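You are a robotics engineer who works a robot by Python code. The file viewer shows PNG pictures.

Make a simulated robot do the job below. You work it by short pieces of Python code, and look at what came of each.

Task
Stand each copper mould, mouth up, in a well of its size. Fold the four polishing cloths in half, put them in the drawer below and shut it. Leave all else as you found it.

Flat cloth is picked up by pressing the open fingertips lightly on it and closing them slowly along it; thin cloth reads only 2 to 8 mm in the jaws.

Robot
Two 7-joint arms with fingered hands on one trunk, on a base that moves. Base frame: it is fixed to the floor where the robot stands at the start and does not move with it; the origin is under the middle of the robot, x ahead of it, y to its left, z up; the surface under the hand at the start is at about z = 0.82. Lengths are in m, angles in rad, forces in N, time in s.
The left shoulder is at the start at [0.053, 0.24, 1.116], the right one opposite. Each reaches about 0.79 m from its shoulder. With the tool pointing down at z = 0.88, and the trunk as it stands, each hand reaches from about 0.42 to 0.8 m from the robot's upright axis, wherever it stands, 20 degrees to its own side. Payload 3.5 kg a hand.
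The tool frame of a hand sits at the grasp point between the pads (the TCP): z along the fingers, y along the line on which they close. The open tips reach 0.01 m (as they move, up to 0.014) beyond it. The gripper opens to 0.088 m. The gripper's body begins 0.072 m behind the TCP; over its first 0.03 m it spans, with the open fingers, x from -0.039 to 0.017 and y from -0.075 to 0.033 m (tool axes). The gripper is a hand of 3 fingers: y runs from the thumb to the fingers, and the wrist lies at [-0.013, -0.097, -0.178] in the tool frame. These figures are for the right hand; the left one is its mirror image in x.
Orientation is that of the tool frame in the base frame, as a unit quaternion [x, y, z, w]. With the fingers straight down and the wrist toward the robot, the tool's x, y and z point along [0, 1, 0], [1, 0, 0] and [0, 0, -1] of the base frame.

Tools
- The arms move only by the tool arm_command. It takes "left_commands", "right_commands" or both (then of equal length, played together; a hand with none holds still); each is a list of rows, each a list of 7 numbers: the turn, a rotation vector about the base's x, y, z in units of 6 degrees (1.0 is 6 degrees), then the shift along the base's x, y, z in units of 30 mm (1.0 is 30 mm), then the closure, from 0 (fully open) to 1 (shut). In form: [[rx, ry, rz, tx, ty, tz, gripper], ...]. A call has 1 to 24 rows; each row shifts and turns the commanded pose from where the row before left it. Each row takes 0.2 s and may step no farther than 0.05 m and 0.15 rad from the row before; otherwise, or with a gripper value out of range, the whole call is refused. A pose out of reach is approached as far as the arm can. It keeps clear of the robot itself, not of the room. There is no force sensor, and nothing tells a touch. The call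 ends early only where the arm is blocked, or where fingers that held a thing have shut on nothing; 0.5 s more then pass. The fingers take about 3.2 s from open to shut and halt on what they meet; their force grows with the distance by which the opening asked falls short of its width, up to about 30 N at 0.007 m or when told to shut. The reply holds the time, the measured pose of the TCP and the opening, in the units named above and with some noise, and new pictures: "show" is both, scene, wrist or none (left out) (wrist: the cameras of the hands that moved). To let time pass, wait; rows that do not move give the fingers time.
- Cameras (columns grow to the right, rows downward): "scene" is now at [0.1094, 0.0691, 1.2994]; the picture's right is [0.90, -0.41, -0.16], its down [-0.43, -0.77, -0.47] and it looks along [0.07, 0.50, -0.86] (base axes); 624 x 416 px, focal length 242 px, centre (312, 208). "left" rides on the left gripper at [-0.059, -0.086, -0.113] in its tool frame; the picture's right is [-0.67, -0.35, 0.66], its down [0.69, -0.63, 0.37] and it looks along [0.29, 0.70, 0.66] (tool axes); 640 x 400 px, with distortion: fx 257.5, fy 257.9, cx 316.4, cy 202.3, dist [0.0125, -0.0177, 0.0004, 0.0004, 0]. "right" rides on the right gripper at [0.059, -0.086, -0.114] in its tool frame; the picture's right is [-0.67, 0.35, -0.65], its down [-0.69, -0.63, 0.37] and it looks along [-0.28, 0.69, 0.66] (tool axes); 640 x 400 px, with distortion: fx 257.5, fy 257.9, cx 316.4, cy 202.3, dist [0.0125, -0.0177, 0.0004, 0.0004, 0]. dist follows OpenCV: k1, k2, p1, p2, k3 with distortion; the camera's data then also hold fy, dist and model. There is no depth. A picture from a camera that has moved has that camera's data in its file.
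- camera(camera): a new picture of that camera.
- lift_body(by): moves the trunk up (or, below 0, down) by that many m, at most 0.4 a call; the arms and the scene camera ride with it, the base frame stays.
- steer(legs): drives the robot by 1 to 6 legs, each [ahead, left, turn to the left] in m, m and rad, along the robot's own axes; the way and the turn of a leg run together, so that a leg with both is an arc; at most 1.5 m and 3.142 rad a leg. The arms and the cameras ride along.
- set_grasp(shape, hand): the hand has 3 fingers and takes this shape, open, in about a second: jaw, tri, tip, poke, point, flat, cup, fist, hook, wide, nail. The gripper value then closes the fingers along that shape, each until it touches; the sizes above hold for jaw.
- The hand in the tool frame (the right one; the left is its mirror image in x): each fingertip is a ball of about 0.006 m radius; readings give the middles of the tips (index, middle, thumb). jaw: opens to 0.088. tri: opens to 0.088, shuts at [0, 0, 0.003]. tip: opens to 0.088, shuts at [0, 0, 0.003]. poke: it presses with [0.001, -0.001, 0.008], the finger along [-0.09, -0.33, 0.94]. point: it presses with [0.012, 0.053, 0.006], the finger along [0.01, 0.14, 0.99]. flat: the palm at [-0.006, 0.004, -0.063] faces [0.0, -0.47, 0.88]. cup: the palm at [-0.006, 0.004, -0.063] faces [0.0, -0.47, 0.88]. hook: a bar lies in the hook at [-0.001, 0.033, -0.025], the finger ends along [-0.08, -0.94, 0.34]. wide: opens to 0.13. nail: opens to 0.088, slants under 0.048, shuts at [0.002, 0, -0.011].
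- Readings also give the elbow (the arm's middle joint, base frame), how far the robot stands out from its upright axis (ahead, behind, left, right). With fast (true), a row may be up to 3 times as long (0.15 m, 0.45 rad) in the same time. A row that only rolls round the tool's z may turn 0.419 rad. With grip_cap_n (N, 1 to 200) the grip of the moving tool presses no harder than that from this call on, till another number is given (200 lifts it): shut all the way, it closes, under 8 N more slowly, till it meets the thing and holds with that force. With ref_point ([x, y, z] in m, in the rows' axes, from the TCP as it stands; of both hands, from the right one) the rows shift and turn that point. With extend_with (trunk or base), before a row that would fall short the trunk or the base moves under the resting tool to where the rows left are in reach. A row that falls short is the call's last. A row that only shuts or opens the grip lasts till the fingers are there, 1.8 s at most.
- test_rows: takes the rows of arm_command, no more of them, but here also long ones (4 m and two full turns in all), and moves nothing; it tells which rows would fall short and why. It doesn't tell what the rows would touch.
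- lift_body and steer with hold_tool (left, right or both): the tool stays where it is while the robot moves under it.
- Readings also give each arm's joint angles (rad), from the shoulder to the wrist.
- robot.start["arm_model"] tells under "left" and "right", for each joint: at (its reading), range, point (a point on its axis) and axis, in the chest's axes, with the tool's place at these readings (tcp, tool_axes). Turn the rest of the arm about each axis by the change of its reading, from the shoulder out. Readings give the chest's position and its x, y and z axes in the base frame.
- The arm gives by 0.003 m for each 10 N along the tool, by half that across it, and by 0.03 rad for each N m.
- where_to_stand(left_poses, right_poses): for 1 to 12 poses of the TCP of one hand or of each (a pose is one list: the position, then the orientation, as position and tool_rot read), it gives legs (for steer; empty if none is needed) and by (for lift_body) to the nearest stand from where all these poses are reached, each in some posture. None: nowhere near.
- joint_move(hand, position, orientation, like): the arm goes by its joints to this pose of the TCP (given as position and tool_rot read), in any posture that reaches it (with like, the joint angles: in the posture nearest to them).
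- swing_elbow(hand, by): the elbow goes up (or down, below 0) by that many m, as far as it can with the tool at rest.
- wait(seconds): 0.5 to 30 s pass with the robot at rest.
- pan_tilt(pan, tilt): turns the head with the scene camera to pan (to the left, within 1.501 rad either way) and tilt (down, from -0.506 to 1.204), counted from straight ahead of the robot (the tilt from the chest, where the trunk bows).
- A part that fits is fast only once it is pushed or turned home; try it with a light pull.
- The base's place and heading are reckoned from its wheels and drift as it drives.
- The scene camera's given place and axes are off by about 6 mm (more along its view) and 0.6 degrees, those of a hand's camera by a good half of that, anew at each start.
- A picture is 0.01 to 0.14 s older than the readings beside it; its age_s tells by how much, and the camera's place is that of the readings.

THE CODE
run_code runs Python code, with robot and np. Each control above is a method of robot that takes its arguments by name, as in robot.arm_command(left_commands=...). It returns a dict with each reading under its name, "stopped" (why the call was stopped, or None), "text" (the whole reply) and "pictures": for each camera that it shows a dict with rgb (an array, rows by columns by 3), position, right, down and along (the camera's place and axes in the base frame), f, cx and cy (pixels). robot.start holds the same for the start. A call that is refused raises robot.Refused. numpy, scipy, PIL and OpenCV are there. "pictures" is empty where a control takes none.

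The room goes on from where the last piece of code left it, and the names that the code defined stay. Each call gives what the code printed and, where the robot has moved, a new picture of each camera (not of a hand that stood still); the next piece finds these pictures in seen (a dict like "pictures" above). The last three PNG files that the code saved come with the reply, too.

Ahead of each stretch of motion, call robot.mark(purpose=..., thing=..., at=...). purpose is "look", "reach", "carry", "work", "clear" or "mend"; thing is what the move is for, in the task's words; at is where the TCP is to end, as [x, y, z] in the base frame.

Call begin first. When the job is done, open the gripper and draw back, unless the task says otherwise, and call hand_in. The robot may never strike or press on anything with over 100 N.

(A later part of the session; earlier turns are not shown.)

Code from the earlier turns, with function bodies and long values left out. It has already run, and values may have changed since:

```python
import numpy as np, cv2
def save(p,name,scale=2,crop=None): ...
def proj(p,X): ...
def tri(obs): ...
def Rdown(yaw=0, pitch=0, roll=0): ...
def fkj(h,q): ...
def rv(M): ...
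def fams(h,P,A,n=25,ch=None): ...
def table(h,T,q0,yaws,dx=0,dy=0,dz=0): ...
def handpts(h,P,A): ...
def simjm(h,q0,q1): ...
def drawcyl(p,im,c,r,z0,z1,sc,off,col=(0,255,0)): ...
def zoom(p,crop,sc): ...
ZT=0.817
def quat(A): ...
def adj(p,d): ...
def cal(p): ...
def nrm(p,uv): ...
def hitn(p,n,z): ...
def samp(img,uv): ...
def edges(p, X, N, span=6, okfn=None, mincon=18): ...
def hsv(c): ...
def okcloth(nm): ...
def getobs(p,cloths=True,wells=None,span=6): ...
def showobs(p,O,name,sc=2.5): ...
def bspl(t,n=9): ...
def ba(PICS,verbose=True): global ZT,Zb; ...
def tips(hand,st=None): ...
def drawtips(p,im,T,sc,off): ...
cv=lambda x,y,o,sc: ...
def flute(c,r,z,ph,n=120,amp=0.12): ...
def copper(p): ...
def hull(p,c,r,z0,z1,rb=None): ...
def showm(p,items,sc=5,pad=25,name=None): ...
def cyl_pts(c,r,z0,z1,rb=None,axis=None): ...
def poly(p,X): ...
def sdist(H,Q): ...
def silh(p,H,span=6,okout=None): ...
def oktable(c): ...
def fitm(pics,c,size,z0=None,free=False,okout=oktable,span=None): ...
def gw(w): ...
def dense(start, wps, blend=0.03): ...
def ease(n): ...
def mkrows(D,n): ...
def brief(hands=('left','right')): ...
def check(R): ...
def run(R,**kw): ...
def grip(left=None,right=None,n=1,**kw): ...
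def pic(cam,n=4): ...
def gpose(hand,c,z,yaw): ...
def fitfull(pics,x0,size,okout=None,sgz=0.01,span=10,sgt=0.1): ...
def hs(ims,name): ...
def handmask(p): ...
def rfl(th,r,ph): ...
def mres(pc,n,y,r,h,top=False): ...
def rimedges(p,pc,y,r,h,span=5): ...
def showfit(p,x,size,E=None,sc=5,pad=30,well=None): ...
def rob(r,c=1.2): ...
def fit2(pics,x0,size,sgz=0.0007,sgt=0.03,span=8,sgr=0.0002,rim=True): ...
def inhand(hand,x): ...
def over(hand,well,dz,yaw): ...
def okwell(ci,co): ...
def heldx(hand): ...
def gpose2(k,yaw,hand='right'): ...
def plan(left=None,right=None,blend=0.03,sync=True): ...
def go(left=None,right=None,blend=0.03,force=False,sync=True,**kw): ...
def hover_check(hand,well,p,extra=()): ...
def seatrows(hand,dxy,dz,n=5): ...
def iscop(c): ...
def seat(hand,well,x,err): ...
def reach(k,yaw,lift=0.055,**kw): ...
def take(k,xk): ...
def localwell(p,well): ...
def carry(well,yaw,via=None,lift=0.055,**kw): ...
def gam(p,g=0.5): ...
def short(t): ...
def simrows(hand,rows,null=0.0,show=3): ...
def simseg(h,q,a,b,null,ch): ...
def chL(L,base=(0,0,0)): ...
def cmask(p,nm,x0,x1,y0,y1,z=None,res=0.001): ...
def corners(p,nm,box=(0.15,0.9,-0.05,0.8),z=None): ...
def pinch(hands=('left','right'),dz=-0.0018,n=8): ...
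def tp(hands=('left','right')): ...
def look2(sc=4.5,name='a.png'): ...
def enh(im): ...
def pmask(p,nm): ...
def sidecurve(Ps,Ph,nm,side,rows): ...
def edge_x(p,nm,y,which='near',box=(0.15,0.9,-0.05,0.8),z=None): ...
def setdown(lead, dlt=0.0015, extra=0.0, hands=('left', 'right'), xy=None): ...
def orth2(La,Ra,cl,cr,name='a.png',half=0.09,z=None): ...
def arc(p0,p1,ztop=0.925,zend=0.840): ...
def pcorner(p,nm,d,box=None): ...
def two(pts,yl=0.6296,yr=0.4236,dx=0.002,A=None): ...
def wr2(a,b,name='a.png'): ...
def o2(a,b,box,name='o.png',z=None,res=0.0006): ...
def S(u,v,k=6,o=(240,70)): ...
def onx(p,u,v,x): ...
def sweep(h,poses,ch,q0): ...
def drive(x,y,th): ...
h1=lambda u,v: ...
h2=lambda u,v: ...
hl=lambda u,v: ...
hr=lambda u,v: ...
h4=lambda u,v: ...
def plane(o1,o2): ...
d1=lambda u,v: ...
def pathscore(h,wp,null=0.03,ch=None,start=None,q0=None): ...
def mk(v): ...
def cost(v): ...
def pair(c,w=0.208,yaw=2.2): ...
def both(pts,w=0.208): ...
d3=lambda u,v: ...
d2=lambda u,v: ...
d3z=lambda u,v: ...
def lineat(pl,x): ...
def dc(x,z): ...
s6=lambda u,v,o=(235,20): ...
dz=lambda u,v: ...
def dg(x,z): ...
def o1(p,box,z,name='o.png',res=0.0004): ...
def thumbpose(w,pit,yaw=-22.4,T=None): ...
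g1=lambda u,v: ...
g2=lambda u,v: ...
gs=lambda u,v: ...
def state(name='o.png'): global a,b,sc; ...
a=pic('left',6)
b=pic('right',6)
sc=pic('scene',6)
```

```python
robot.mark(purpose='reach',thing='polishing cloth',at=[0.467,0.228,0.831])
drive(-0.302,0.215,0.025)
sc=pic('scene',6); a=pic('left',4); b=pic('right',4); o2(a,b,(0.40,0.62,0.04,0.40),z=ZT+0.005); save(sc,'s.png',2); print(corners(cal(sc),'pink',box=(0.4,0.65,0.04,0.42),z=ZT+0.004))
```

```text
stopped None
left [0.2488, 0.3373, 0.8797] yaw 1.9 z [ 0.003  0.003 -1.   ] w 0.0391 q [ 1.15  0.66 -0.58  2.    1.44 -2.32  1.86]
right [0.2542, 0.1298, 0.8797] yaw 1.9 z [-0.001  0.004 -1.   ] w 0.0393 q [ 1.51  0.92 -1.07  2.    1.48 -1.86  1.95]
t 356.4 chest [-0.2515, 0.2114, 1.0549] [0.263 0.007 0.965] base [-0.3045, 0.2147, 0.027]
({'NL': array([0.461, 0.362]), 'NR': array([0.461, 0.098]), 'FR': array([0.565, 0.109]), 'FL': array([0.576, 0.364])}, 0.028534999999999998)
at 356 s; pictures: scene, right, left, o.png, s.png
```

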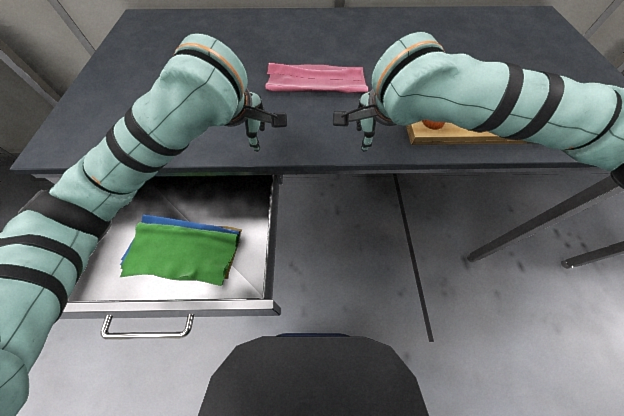

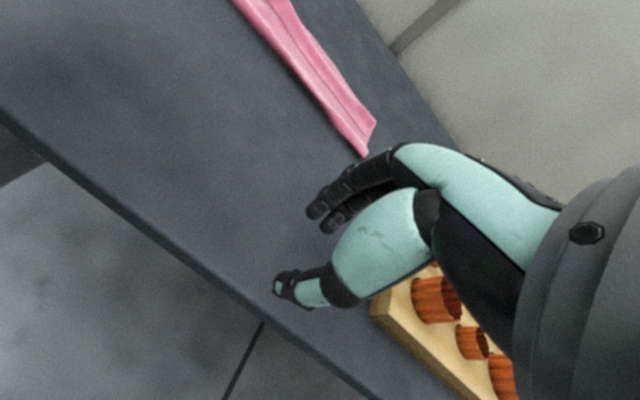

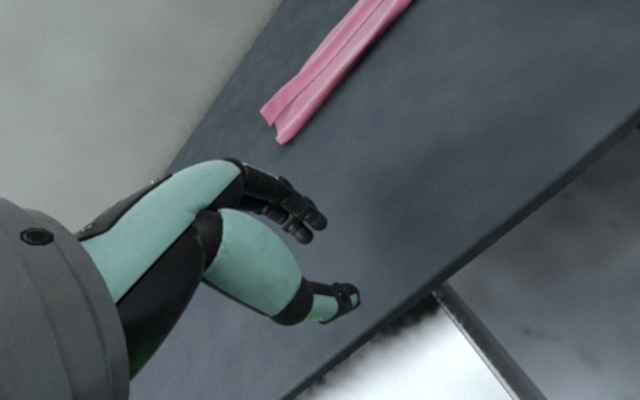

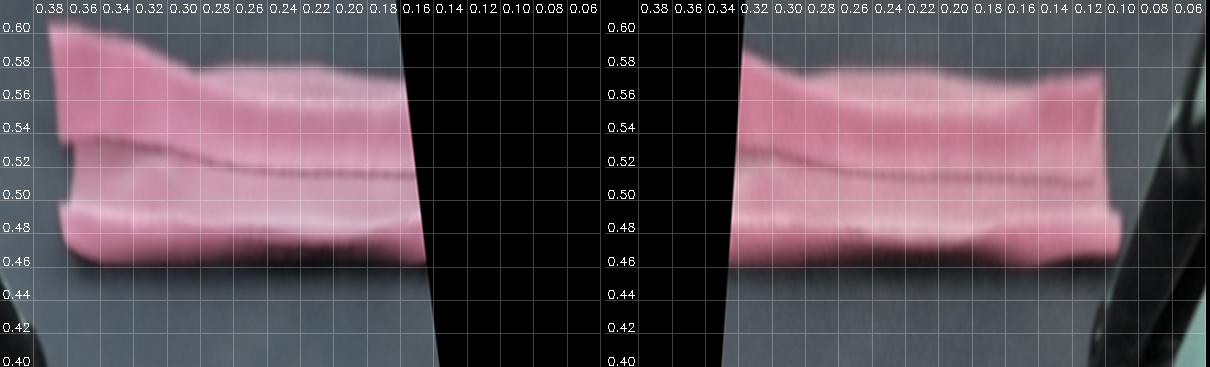

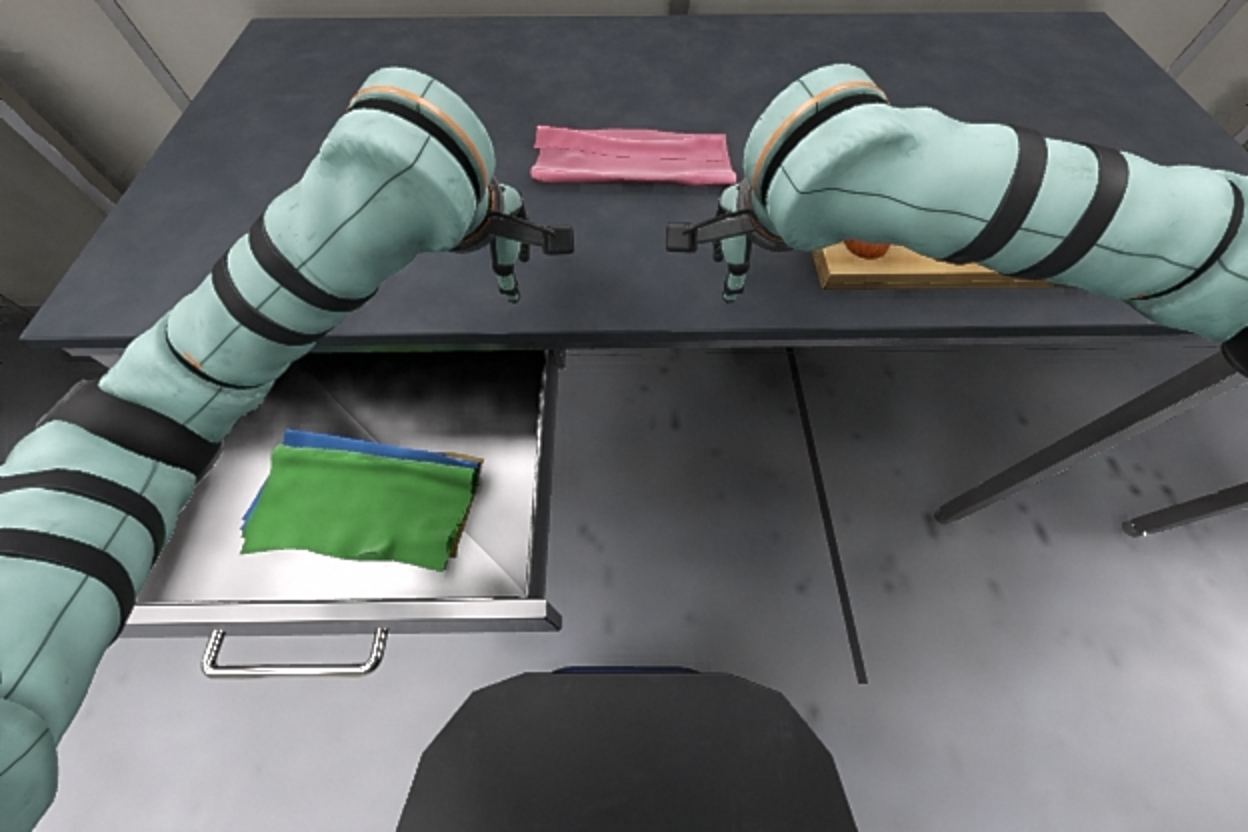

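```python
kl=np.array([0.468,0.333]); kr=np.array([0.468,0.125]); Ak=Rdown(0.5,1.5)
go(left=[((0.44,0.334,0.878),Ak,gw(0.04),None),((*kl,0.853),Ak,None,0.02)],right=[((0.442,0.126,0.878),Ak,gw(0.04),None),((*kr,0.853),Ak,None,0.02)],blend=0.02)
tp(); a=pic('left',4); b=pic('right',4); orth2(a,b,kl,kr,name='o.png',z=ZT+0.005,half=0.07)
```

```text
8 rows
left [0.4671, 0.3343, 0.8531] yaw 0.6 z [ 0.03   0.004 -1.   ] w 0.0392 q [ 1.55  0.36 -0.61  0.71  0.97 -1.36  0.9 ]
right [0.4687, 0.1256, 0.8528] yaw 0.5 z [ 0.023 -0.006 -1.   ] w 0.0393 q [ 1.63  0.48 -1.    0.78  1.23 -1.29  1.06]
t 359.2 chest [-0.2508, 0.2125, 1.0548] [0.264 0.008 0.965] base [-0.3046, 0.2149, 0.027]
left z 0.8531 w 0.0392 [[-0.0047, 0.0252, 0.003], [0.009, 0.0262, 0.003], [-0.0001, -0.0263, 0.0023]] [0.8448 0.8449 0.844 ]
right z 0.8528 w 0.0393 [[0.0049, 0.0264, 0.003], [-0.0091, 0.0258, 0.0029], [0.0002, -0.0266, 0.0019]] [0.8444 0.8445 0.8443]
at 359 s; pictures: scene, right, left, o.png
```

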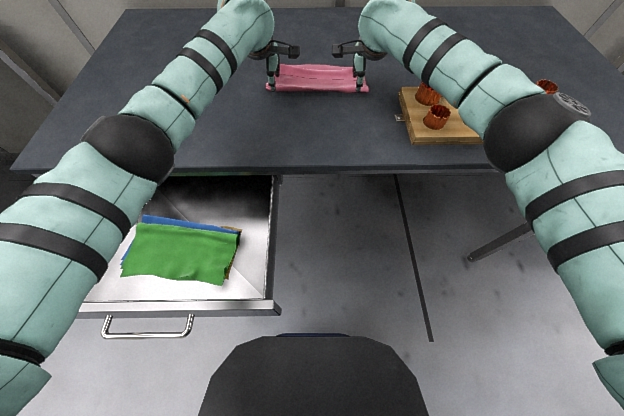

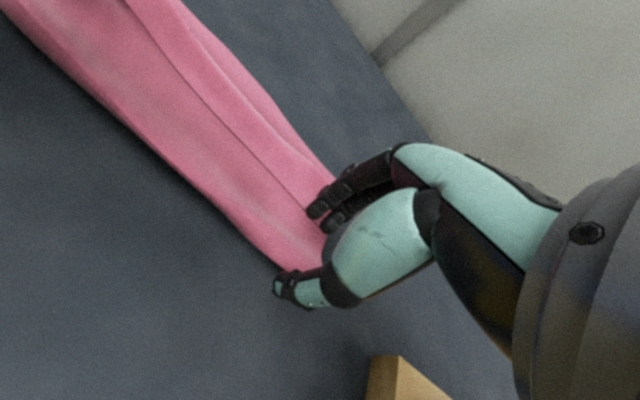

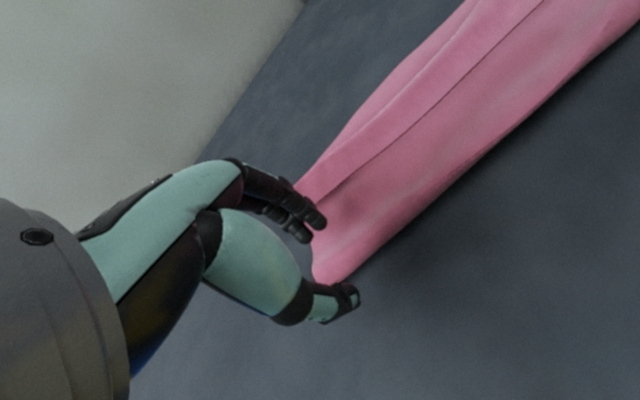

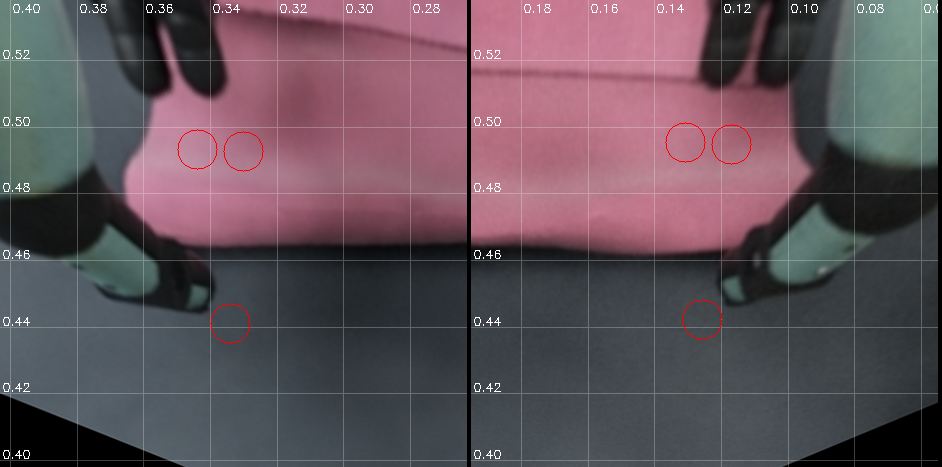

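```python
kl=np.array([0.4715,0.333]); kr=np.array([0.4705,0.126])
go(left=[((*kl,0.844),Ak,None,0.012),((*kl,0.8313),None,None,0.006)],right=[((*kr,0.844),Ak,None,0.012),((*kr,0.8311),None,None,0.006)],blend=0.004); tp()
grip(gw(0.013),gw(0.013)); tp(); a,b=look2()
```

```text
4 rows
left [0.4724, 0.3329, 0.8322] yaw 0.4 z [ 0.028 -0.003 -1.   ] w 0.0393 q [ 1.56  0.32 -0.62  0.6   0.94 -1.26  0.84]
right [0.4699, 0.1257, 0.8313] yaw 0.5 z [ 0.031  0.003 -1.   ] w 0.0393 q [ 1.6   0.47 -1.    0.76  1.19 -1.23  1.05]
t 361.1 chest [-0.2513, 0.2124, 1.0549] [0.263 0.008 0.965] base [-0.3046, 0.2149, 0.027]
left z 0.8322 w 0.0393 [[-0.0047, 0.0252, 0.003], [0.009, 0.0262, 0.003], [-0.0001, -0.0263, 0.0023]] [0.8239 0.8239 0.8232]
right z 0.8313 w 0.0393 [[0.0049, 0.0264, 0.003], [-0.0091, 0.0258, 0.0029], [0.0002, -0.0266, 0.0019]] [0.8231 0.8232 0.8226]
left width 0.0092 [[-0.0047, 0.0067, 0.0028], [0.0095, 0.0055, 0.0004], [-0.0007, -0.0039, 0.0003]]
right width 0.0088 [[0.0047, 0.0072, 0.002], [-0.009, 0.0062, 0.0009], [0.0001, -0.0039, 0.0]]
left z 0.8319 w 0.0092 [[-0.0047, 0.0067, 0.0028], [0.0095, 0.0055, 0.0004], [-0.0007, -0.0039, 0.0003]] [0.8233 0.8256 0.8255]
right z 0.8323 w 0.0088 [[0.0047, 0.0072, 0.002], [-0.009, 0.0062, 0.0009], [0.0001, -0.0039, 0.0]] [0.8245 0.8256 0.8262]
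at 363 s; pictures: scene, right, left, a.png
```

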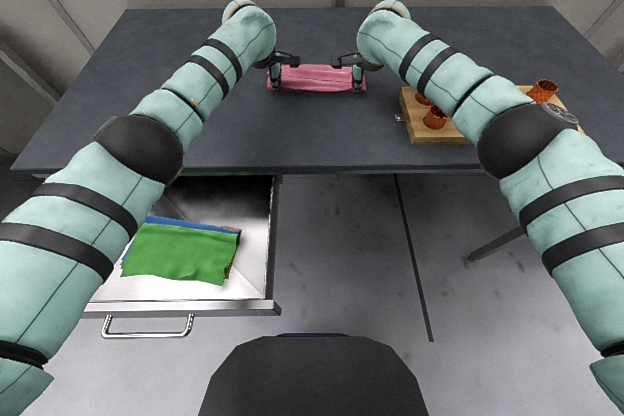

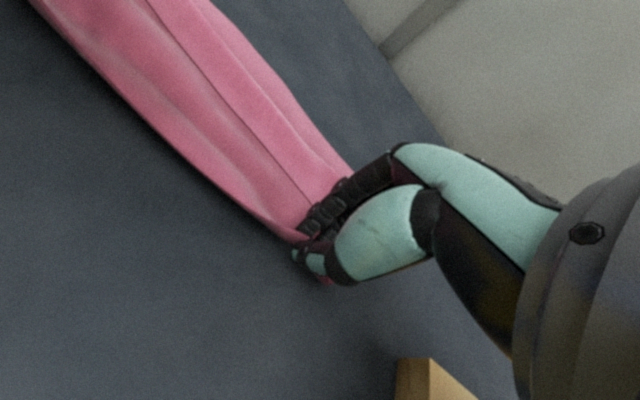

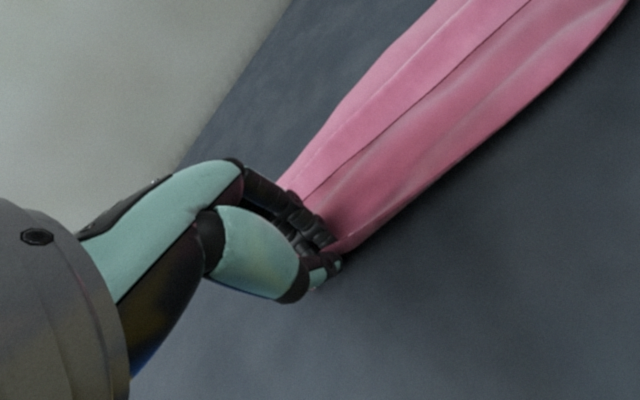

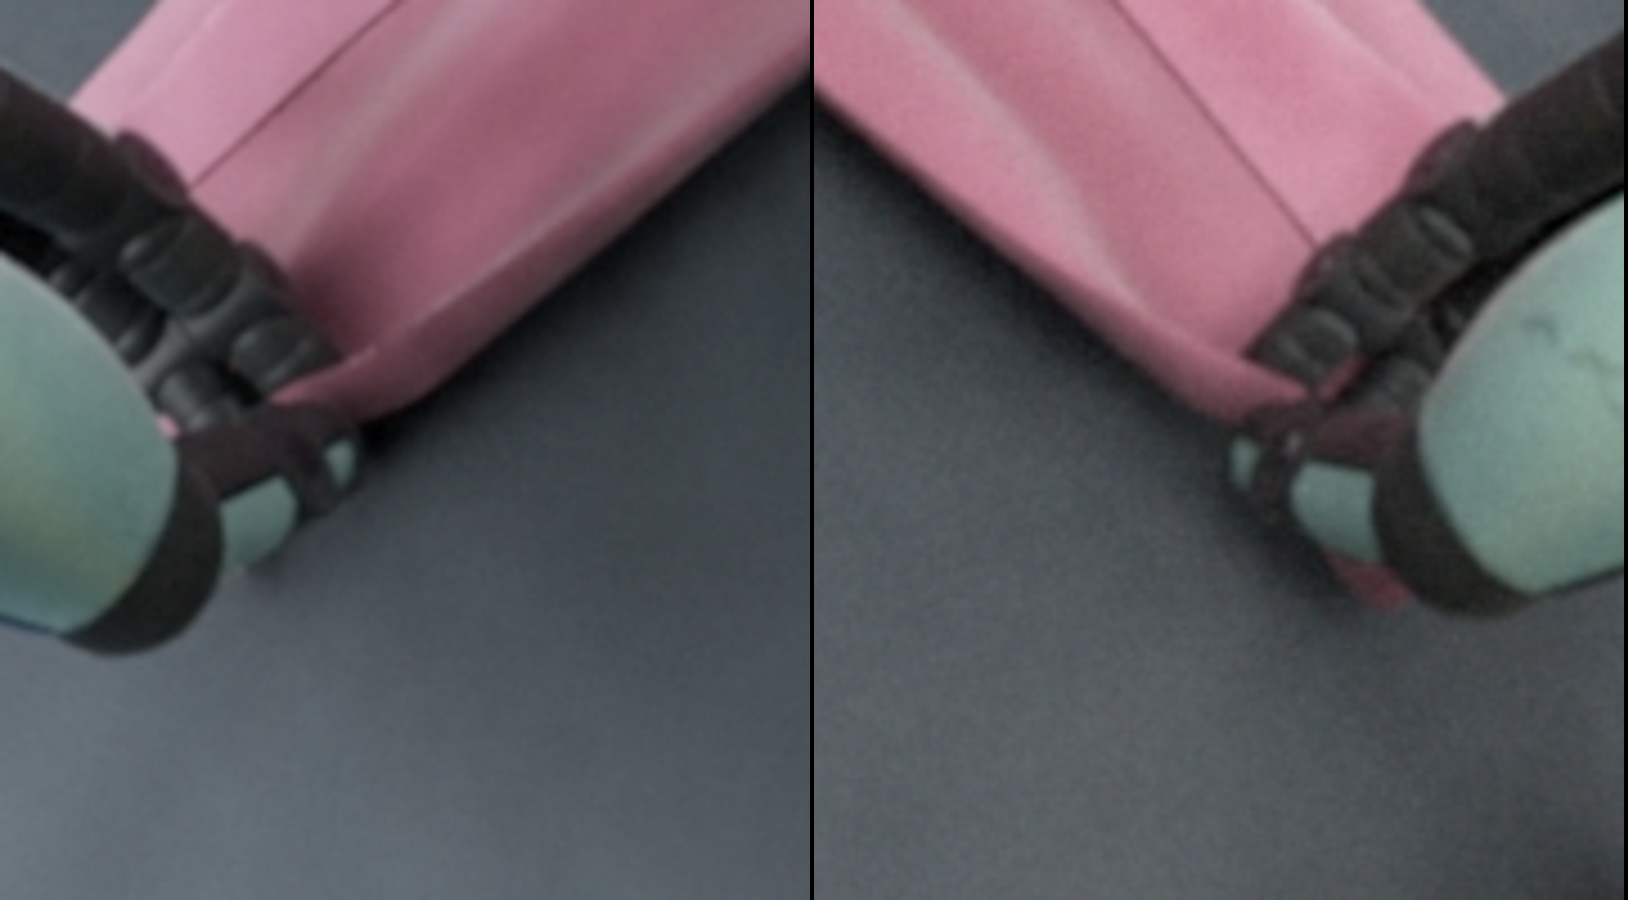

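```python
grip(1,1); tp()
robot.mark(purpose='carry',thing='polishing cloth',at=[0.15,0.543,0.70])
go(left=[((*kl,0.862),Rdown(0.5),None,0.009)],right=[((*kr,0.862),Rdown(0.5),None,0.009)]); tp(); a,b=look2()
```

```text
left width 0.0018 [[-0.005, 0.0047, 0.0024], [0.0095, 0.0027, 0.0002], [0.0, -0.004, 0.001]]
right width 0.0015 [[0.0052, 0.0034, 0.0016], [-0.0083, 0.0041, 0.0006], [0.0001, -0.0032, 0.0008]]
left z 0.8318 w 0.0018 [[-0.005, 0.0047, 0.0024], [0.0095, 0.0027, 0.0002], [0.0, -0.004, 0.001]] [0.8235 0.8256 0.8247]
right z 0.8319 w 0.0015 [[0.0052, 0.0034, 0.0016], [-0.0083, 0.0041, 0.0006], [0.0001, -0.0032, 0.0008]] [0.8244 0.8254 0.825 ]
5 rows
left [0.4705, 0.3331, 0.8611] yaw 0.3 z [-0.     0.003 -1.   ] w 0.0 q [ 1.62  0.32 -0.59  0.59  0.99 -1.35  0.83]
right [0.4709, 0.126, 0.8612] yaw 0.6 z [-0.004  0.007 -1.   ] w 0.0 q [ 1.66  0.46 -0.96  0.7   1.26 -1.31  1.  ]
t 366.6 chest [-0.251, 0.2123, 1.0549] [0.263 0.008 0.965] base [-0.3046, 0.2149, 0.027]
left z 0.8611 w 0.0 [[-0.0046, 0.0037, 0.0042], [0.0109, 0.0024, 0.0015], [0.0011, -0.0023, 0.0015]] [0.8509 0.8536 0.8536]
right z 0.8612 w 0.0 [[0.0047, 0.0035, 0.0029], [-0.0108, 0.0032, 0.0006], [-0.0012, -0.0019, 0.0007]] [0.8523 0.8545 0.8545]
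at 367 s; pictures: scene, right, left, a.png
```

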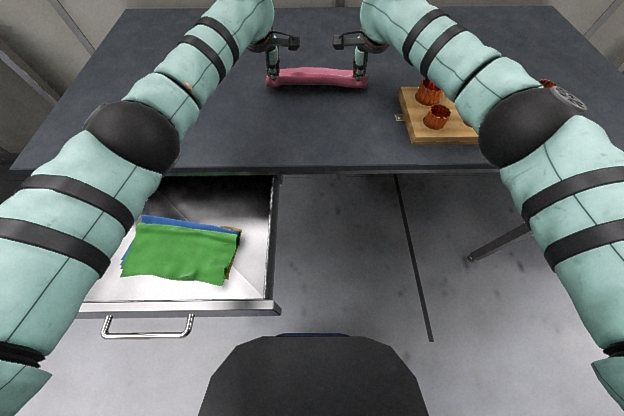

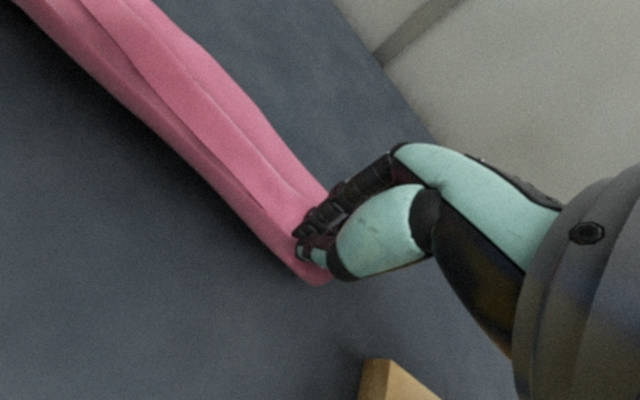

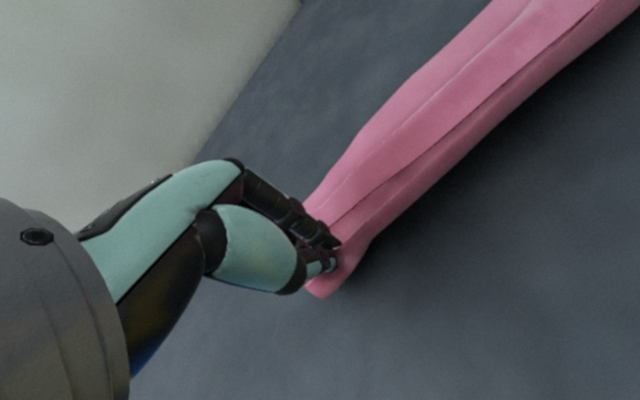

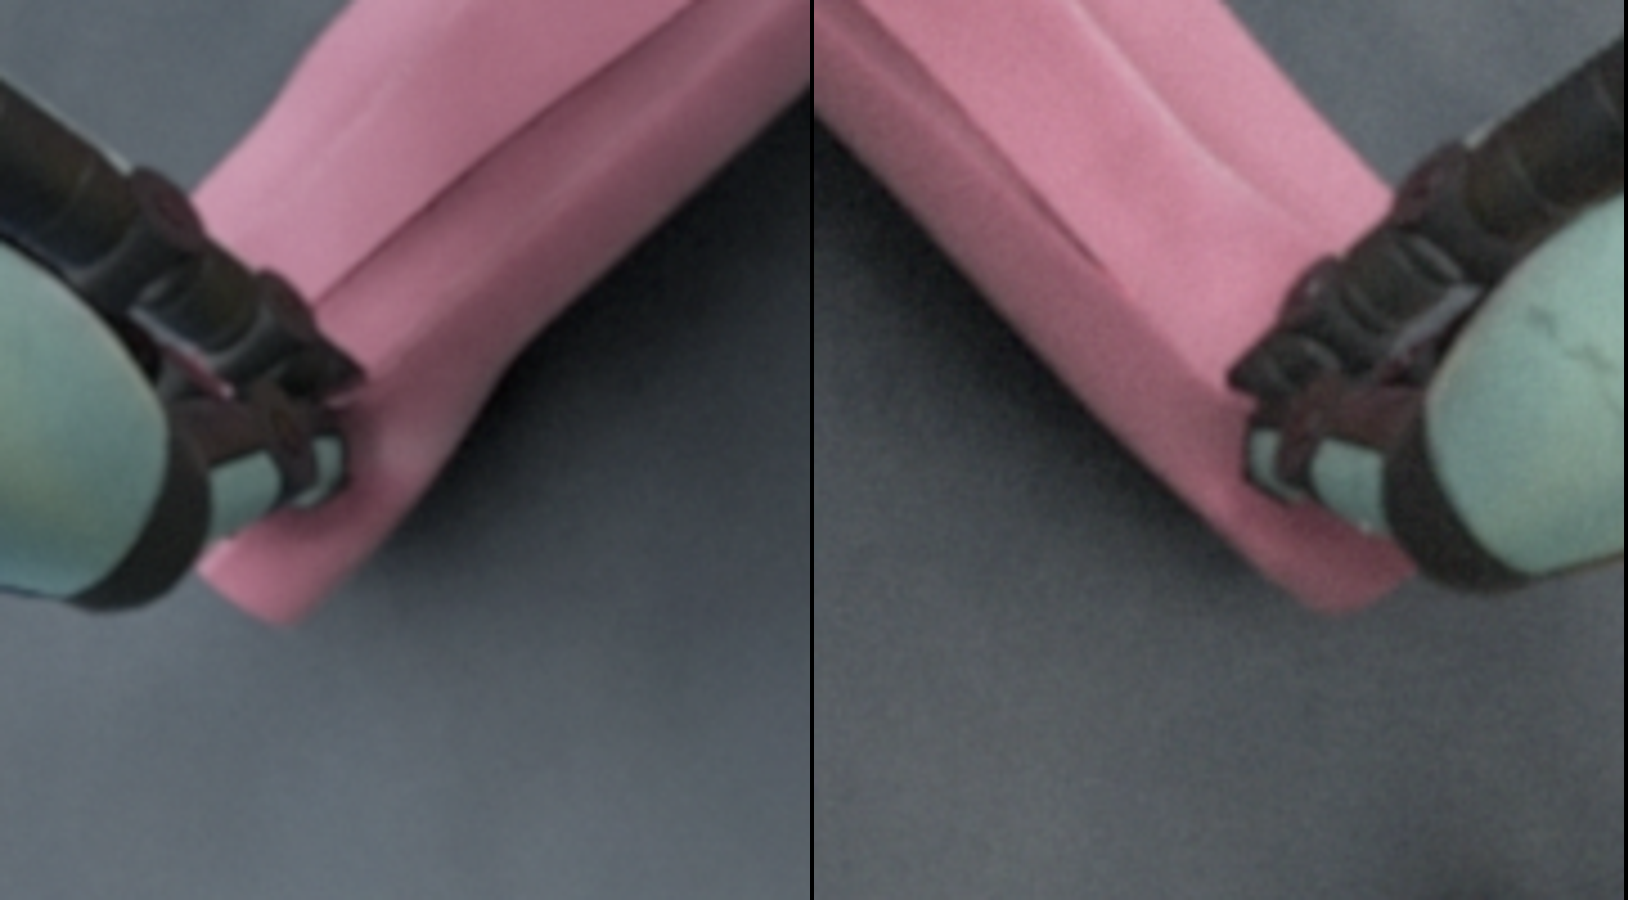

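```python
robot.mark(purpose="carry", thing="polishing cloth", at=[0.30,0.3315,0.98])
r=go(**both([((0.455,0.2295,0.93),0.5,0,0.025),((0.425,0.229,0.982),1,0,0.025),((0.30,0.228,0.98),1.5,0,0.03)],w=0.207))
print(r['stopped'] if isinstance(r,dict) else r)
import inspect
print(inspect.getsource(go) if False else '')
print(list(seen.keys()))
```

```text
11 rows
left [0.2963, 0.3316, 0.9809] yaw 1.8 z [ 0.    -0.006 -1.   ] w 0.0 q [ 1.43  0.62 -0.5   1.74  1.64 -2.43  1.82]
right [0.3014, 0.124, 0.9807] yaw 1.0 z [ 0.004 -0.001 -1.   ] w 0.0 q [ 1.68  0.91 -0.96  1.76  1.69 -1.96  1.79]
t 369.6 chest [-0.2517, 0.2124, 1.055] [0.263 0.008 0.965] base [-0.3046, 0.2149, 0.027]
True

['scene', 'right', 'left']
at 370 s; pictures: scene, right, left
```

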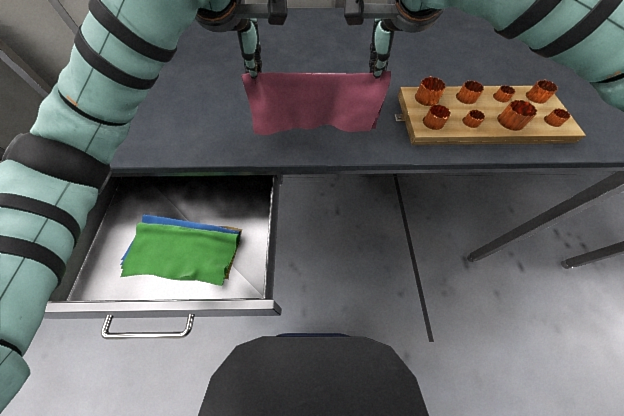

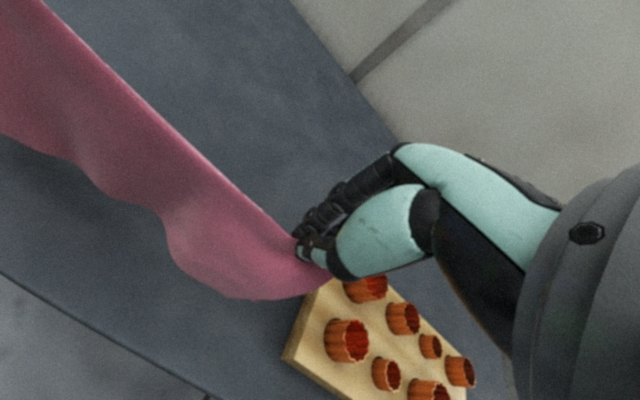

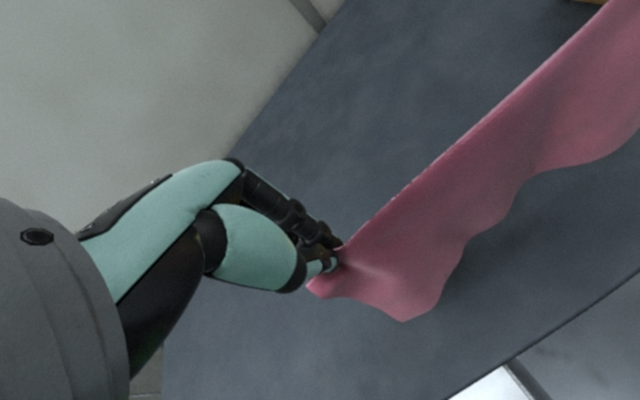

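```python
import inspect
from PIL import Image
def big(p,box,k,name,g=1.0):
    a=p['rgb'].astype(float)/255
    a=(a**g*255).clip(0,255).astype(np.uint8)
    im=Image.fromarray(a).crop(box)
    im=im.resize((im.width*k,im.height*k),Image.BICUBIC)
    im.save(name)
ims=[robot.camera(camera='scene')['pictures']['scene'] for i in range(4)]
ps=dict(ims[0]); ps['rgb']=np.mean([i['rgb'].astype(float) for i in ims],0).astype(np.uint8)
big(ps,(220,50,420,160),6,'a.png',0.7)
big(seen['right'],(0,0,400,320),3,'b.png',0.7)
big(seen['left'],(280,0,640,340),3,'c.png',0.7)
```

```text
at 371 s; pictures: a.png, b.png, c.png
```

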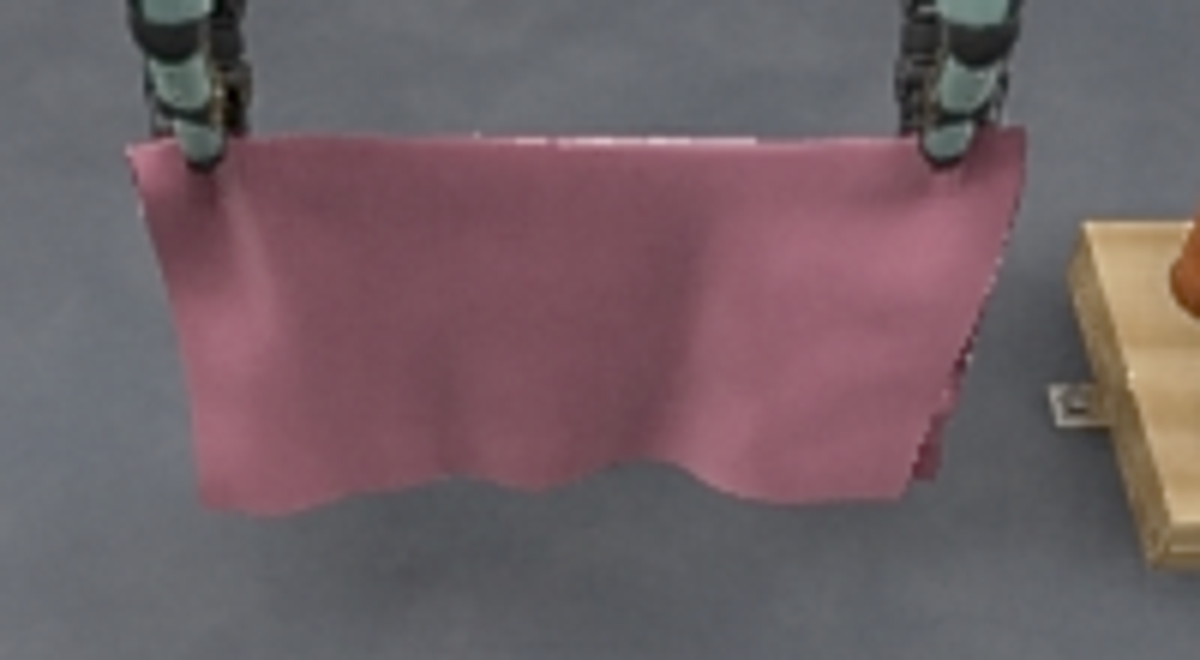

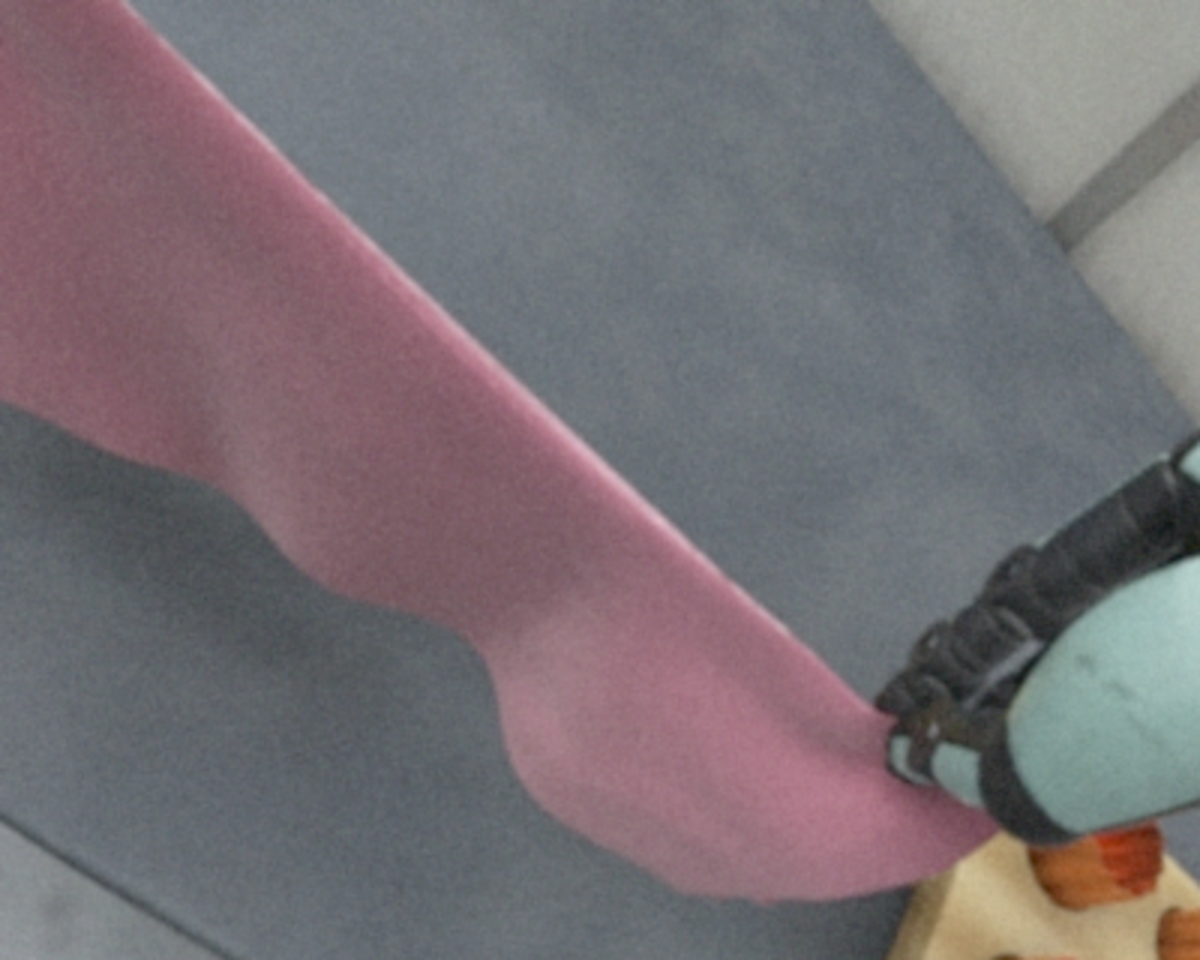

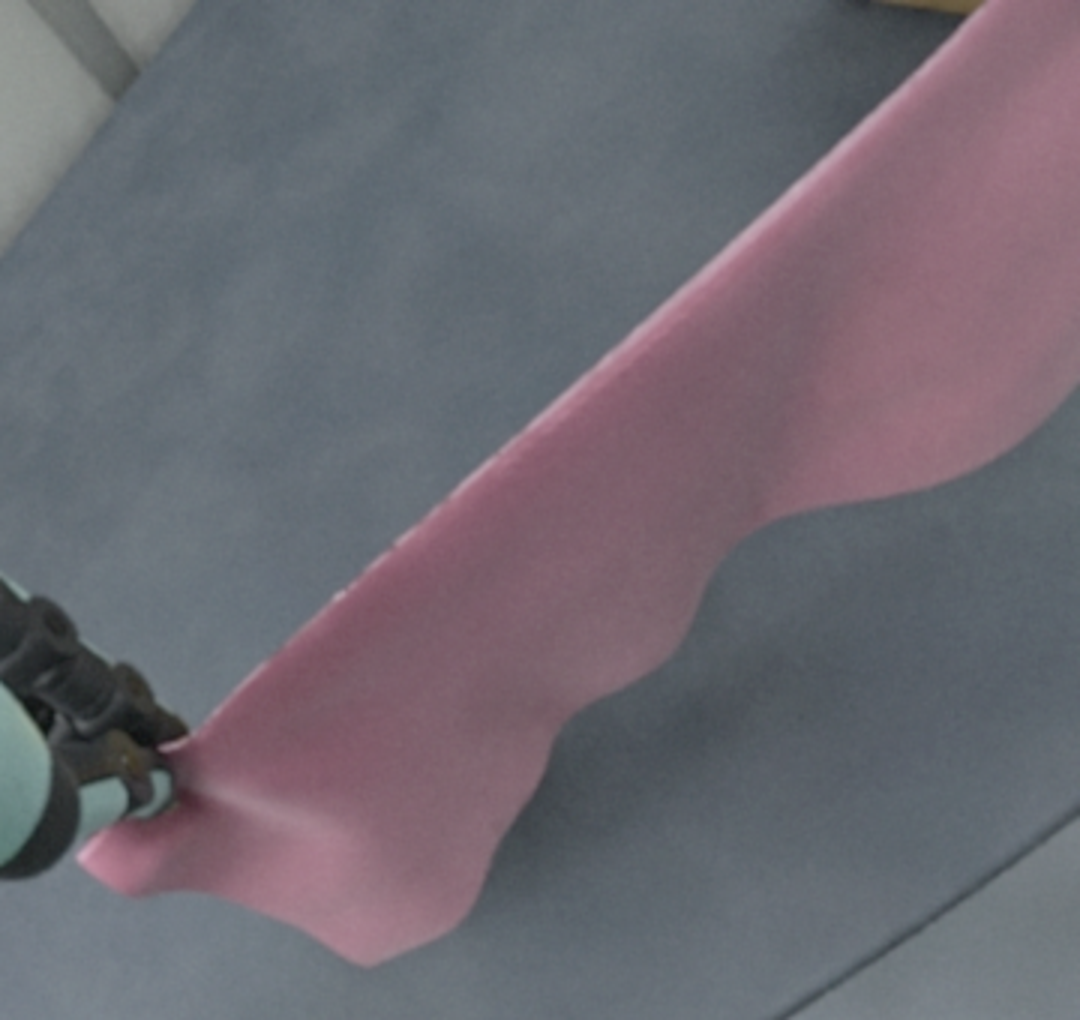

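```python
p=pic('scene',4)
def U(u,v): return (220+u/6-0.5+0.083,50+v/6-0.5+0.083)
for n,(u,v) in dict(TL=(127,147),TR=(1025,127),BL=(203,503),BR=(900,497),BRfar=(937,478),mid=(540,490),m2=(650,460)).items():
    print(n,[np.round(onx(p,*U(u,v),x),4) for x in (0.28,0.295,0.31)])
pl=pic('left',4); pr=pic('right',4)
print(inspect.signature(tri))
try:
    print(tri([(p,*U(203,503)),(pl,280+368/3,965/3)]))
except Exception as e: print('e',e)
```

```text
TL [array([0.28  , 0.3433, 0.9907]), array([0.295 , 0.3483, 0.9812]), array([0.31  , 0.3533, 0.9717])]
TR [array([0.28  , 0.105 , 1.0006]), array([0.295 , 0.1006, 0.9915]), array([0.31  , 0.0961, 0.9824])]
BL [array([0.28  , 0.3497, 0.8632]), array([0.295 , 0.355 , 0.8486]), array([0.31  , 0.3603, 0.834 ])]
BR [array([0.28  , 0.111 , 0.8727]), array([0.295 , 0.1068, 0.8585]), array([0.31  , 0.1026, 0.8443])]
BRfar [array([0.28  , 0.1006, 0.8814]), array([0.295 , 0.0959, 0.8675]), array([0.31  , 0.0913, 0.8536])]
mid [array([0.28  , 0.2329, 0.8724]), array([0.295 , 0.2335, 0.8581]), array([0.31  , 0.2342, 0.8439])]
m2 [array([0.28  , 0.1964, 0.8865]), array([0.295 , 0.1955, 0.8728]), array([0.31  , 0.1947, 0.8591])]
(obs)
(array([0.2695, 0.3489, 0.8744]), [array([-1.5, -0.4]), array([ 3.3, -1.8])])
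at 371 s; pictures: none, as the robot has not moved
```

```python
print(tri([(p,*U(650,460)),(pr,480/3,645/3),(pl,280+770/3,520/3)]))
print(tri([(p,*U(455,475)),(pr,220/3,490/3),(pl,280+570/3,715/3)]))
print(tri([(p,*U(540,490)),(pr,340/3,595/3),(pl,280+672/3,660/3)]))
print(tri([(p,*U(127,147)),(pl,280+78/3,858/3)]))
for x in (0.275,0.285,0.295,0.305,0.315,0.325):
    P=onx(p,*U(900,497),x); Q=onx(p,*U(937,478),x)
    print(x,np.round(P,3),np.round(np.array(proj(pr,P))*3),np.round(Q,3),np.round(np.array(proj(pr,Q))*3))
big(pr,(120,200,360,330),5,'b.png',0.7)
big(p,(340,60,410,150),12,'a.png',0.6)
big(p,(200,60,420,180),5,'c.png',0.5)
```

```text
(array([0.3102, 0.1992, 0.8592]), [array([-2.1, -0.1]), array([0.6, 4.9]), array([-0.9, -3.4])])
(array([0.2981, 0.2674, 0.8619]), [array([-1.8, -0.2]), array([-0.4,  3.1]), array([ 1.1, -3.3])])
(array([0.3005, 0.2368, 0.8508]), [array([-1.4,  0.7]), array([-3.6,  1. ]), array([ 0.7, -6.6])])
(array([0.2762, 0.343 , 0.9943]), [array([-0.8, -0.7]), array([ 2.8, -0.6])])
0.275 [0.275 0.112 0.877] [[667. 950.]] [0.275 0.102 0.886] [[711. 970.]]
0.285 [0.285 0.11  0.868] [[682. 925.]] [0.285 0.099 0.877] [[725. 944.]]
0.295 [0.295 0.107 0.858] [[696. 904.]] [0.295 0.096 0.867] [[737. 922.]]
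0.305 [0.305 0.104 0.849] [[708. 884.]] [0.305 0.093 0.858] [[748. 902.]]
0.315 [0.315 0.101 0.84 ] [[719. 867.]] [0.315 0.09  0.849] [[757. 884.]]
0.325 [0.325 0.098 0.83 ] [[728. 852.]] [0.325 0.087 0.84 ] [[766. 868.]]
at 371 s; pictures: b.png, a.png, c.png
```

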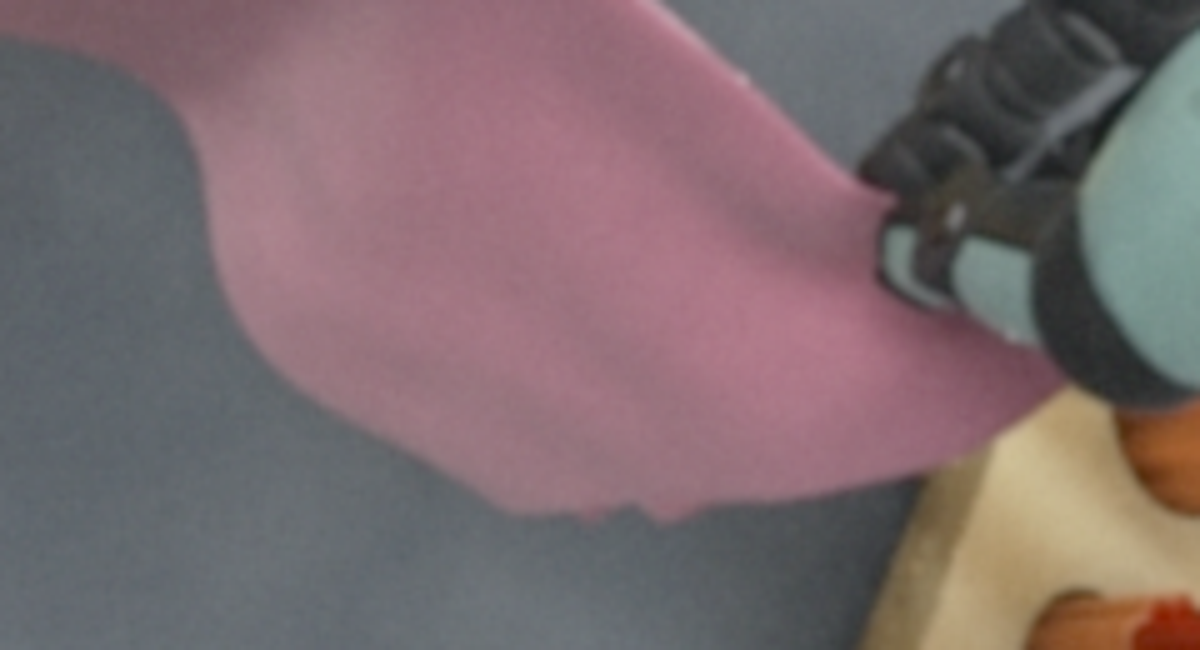

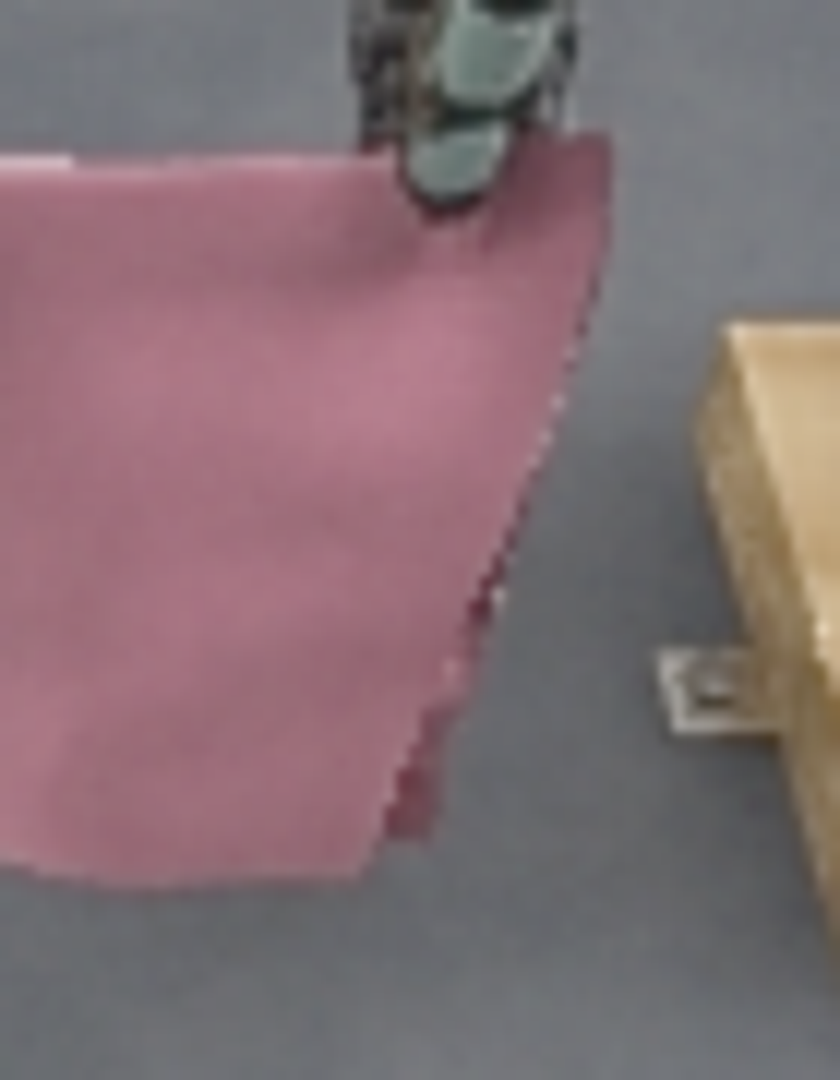

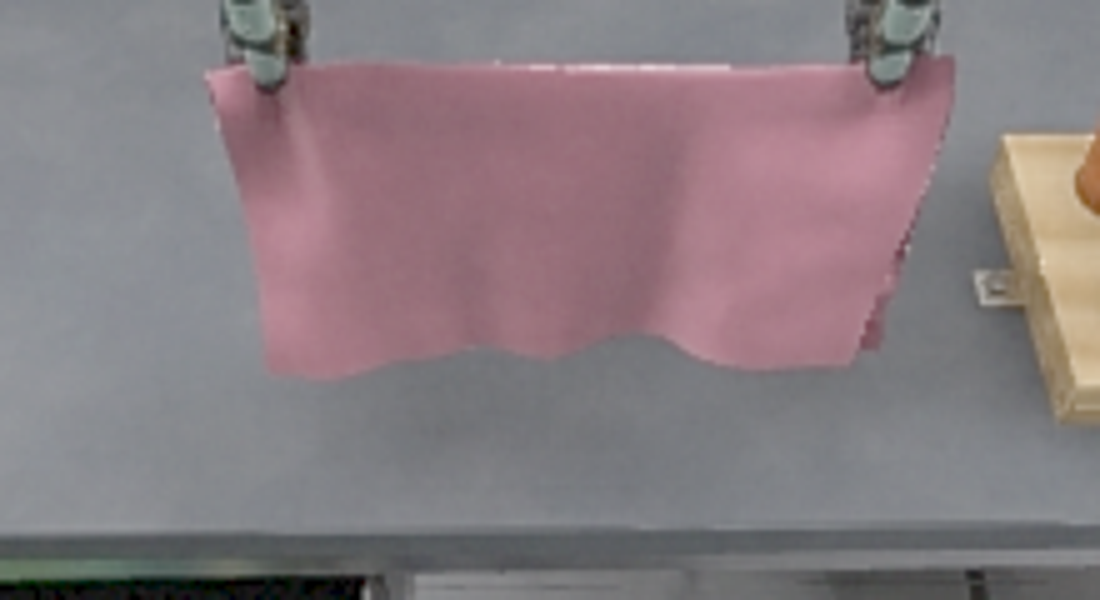

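```python
robot.mark(purpose="carry", thing="polishing cloth", at=[0.147,0.646,0.70])
r=drive(-0.44,0.513,0.048)
print(r if not isinstance(r,dict) else r.get('stopped'))
```

```text
stopped None
left [0.1497, 0.6399, 0.98] yaw 3.3 z [-0.003 -0.003 -1.   ] w 0.0 q [ 1.43  0.62 -0.5   1.74  1.64 -2.43  1.82]
right [0.1603, 0.4324, 0.9792] yaw 2.6 z [ 0.003  0.    -1.   ] w 0.0 q [ 1.68  0.91 -0.96  1.76  1.69 -1.96  1.79]
t 373.3 chest [-0.395, 0.5057, 1.0549] [0.264 0.013 0.964] base [-0.4503, 0.5059, 0.056]
None
at 373 s; pictures: scene, right, left
```

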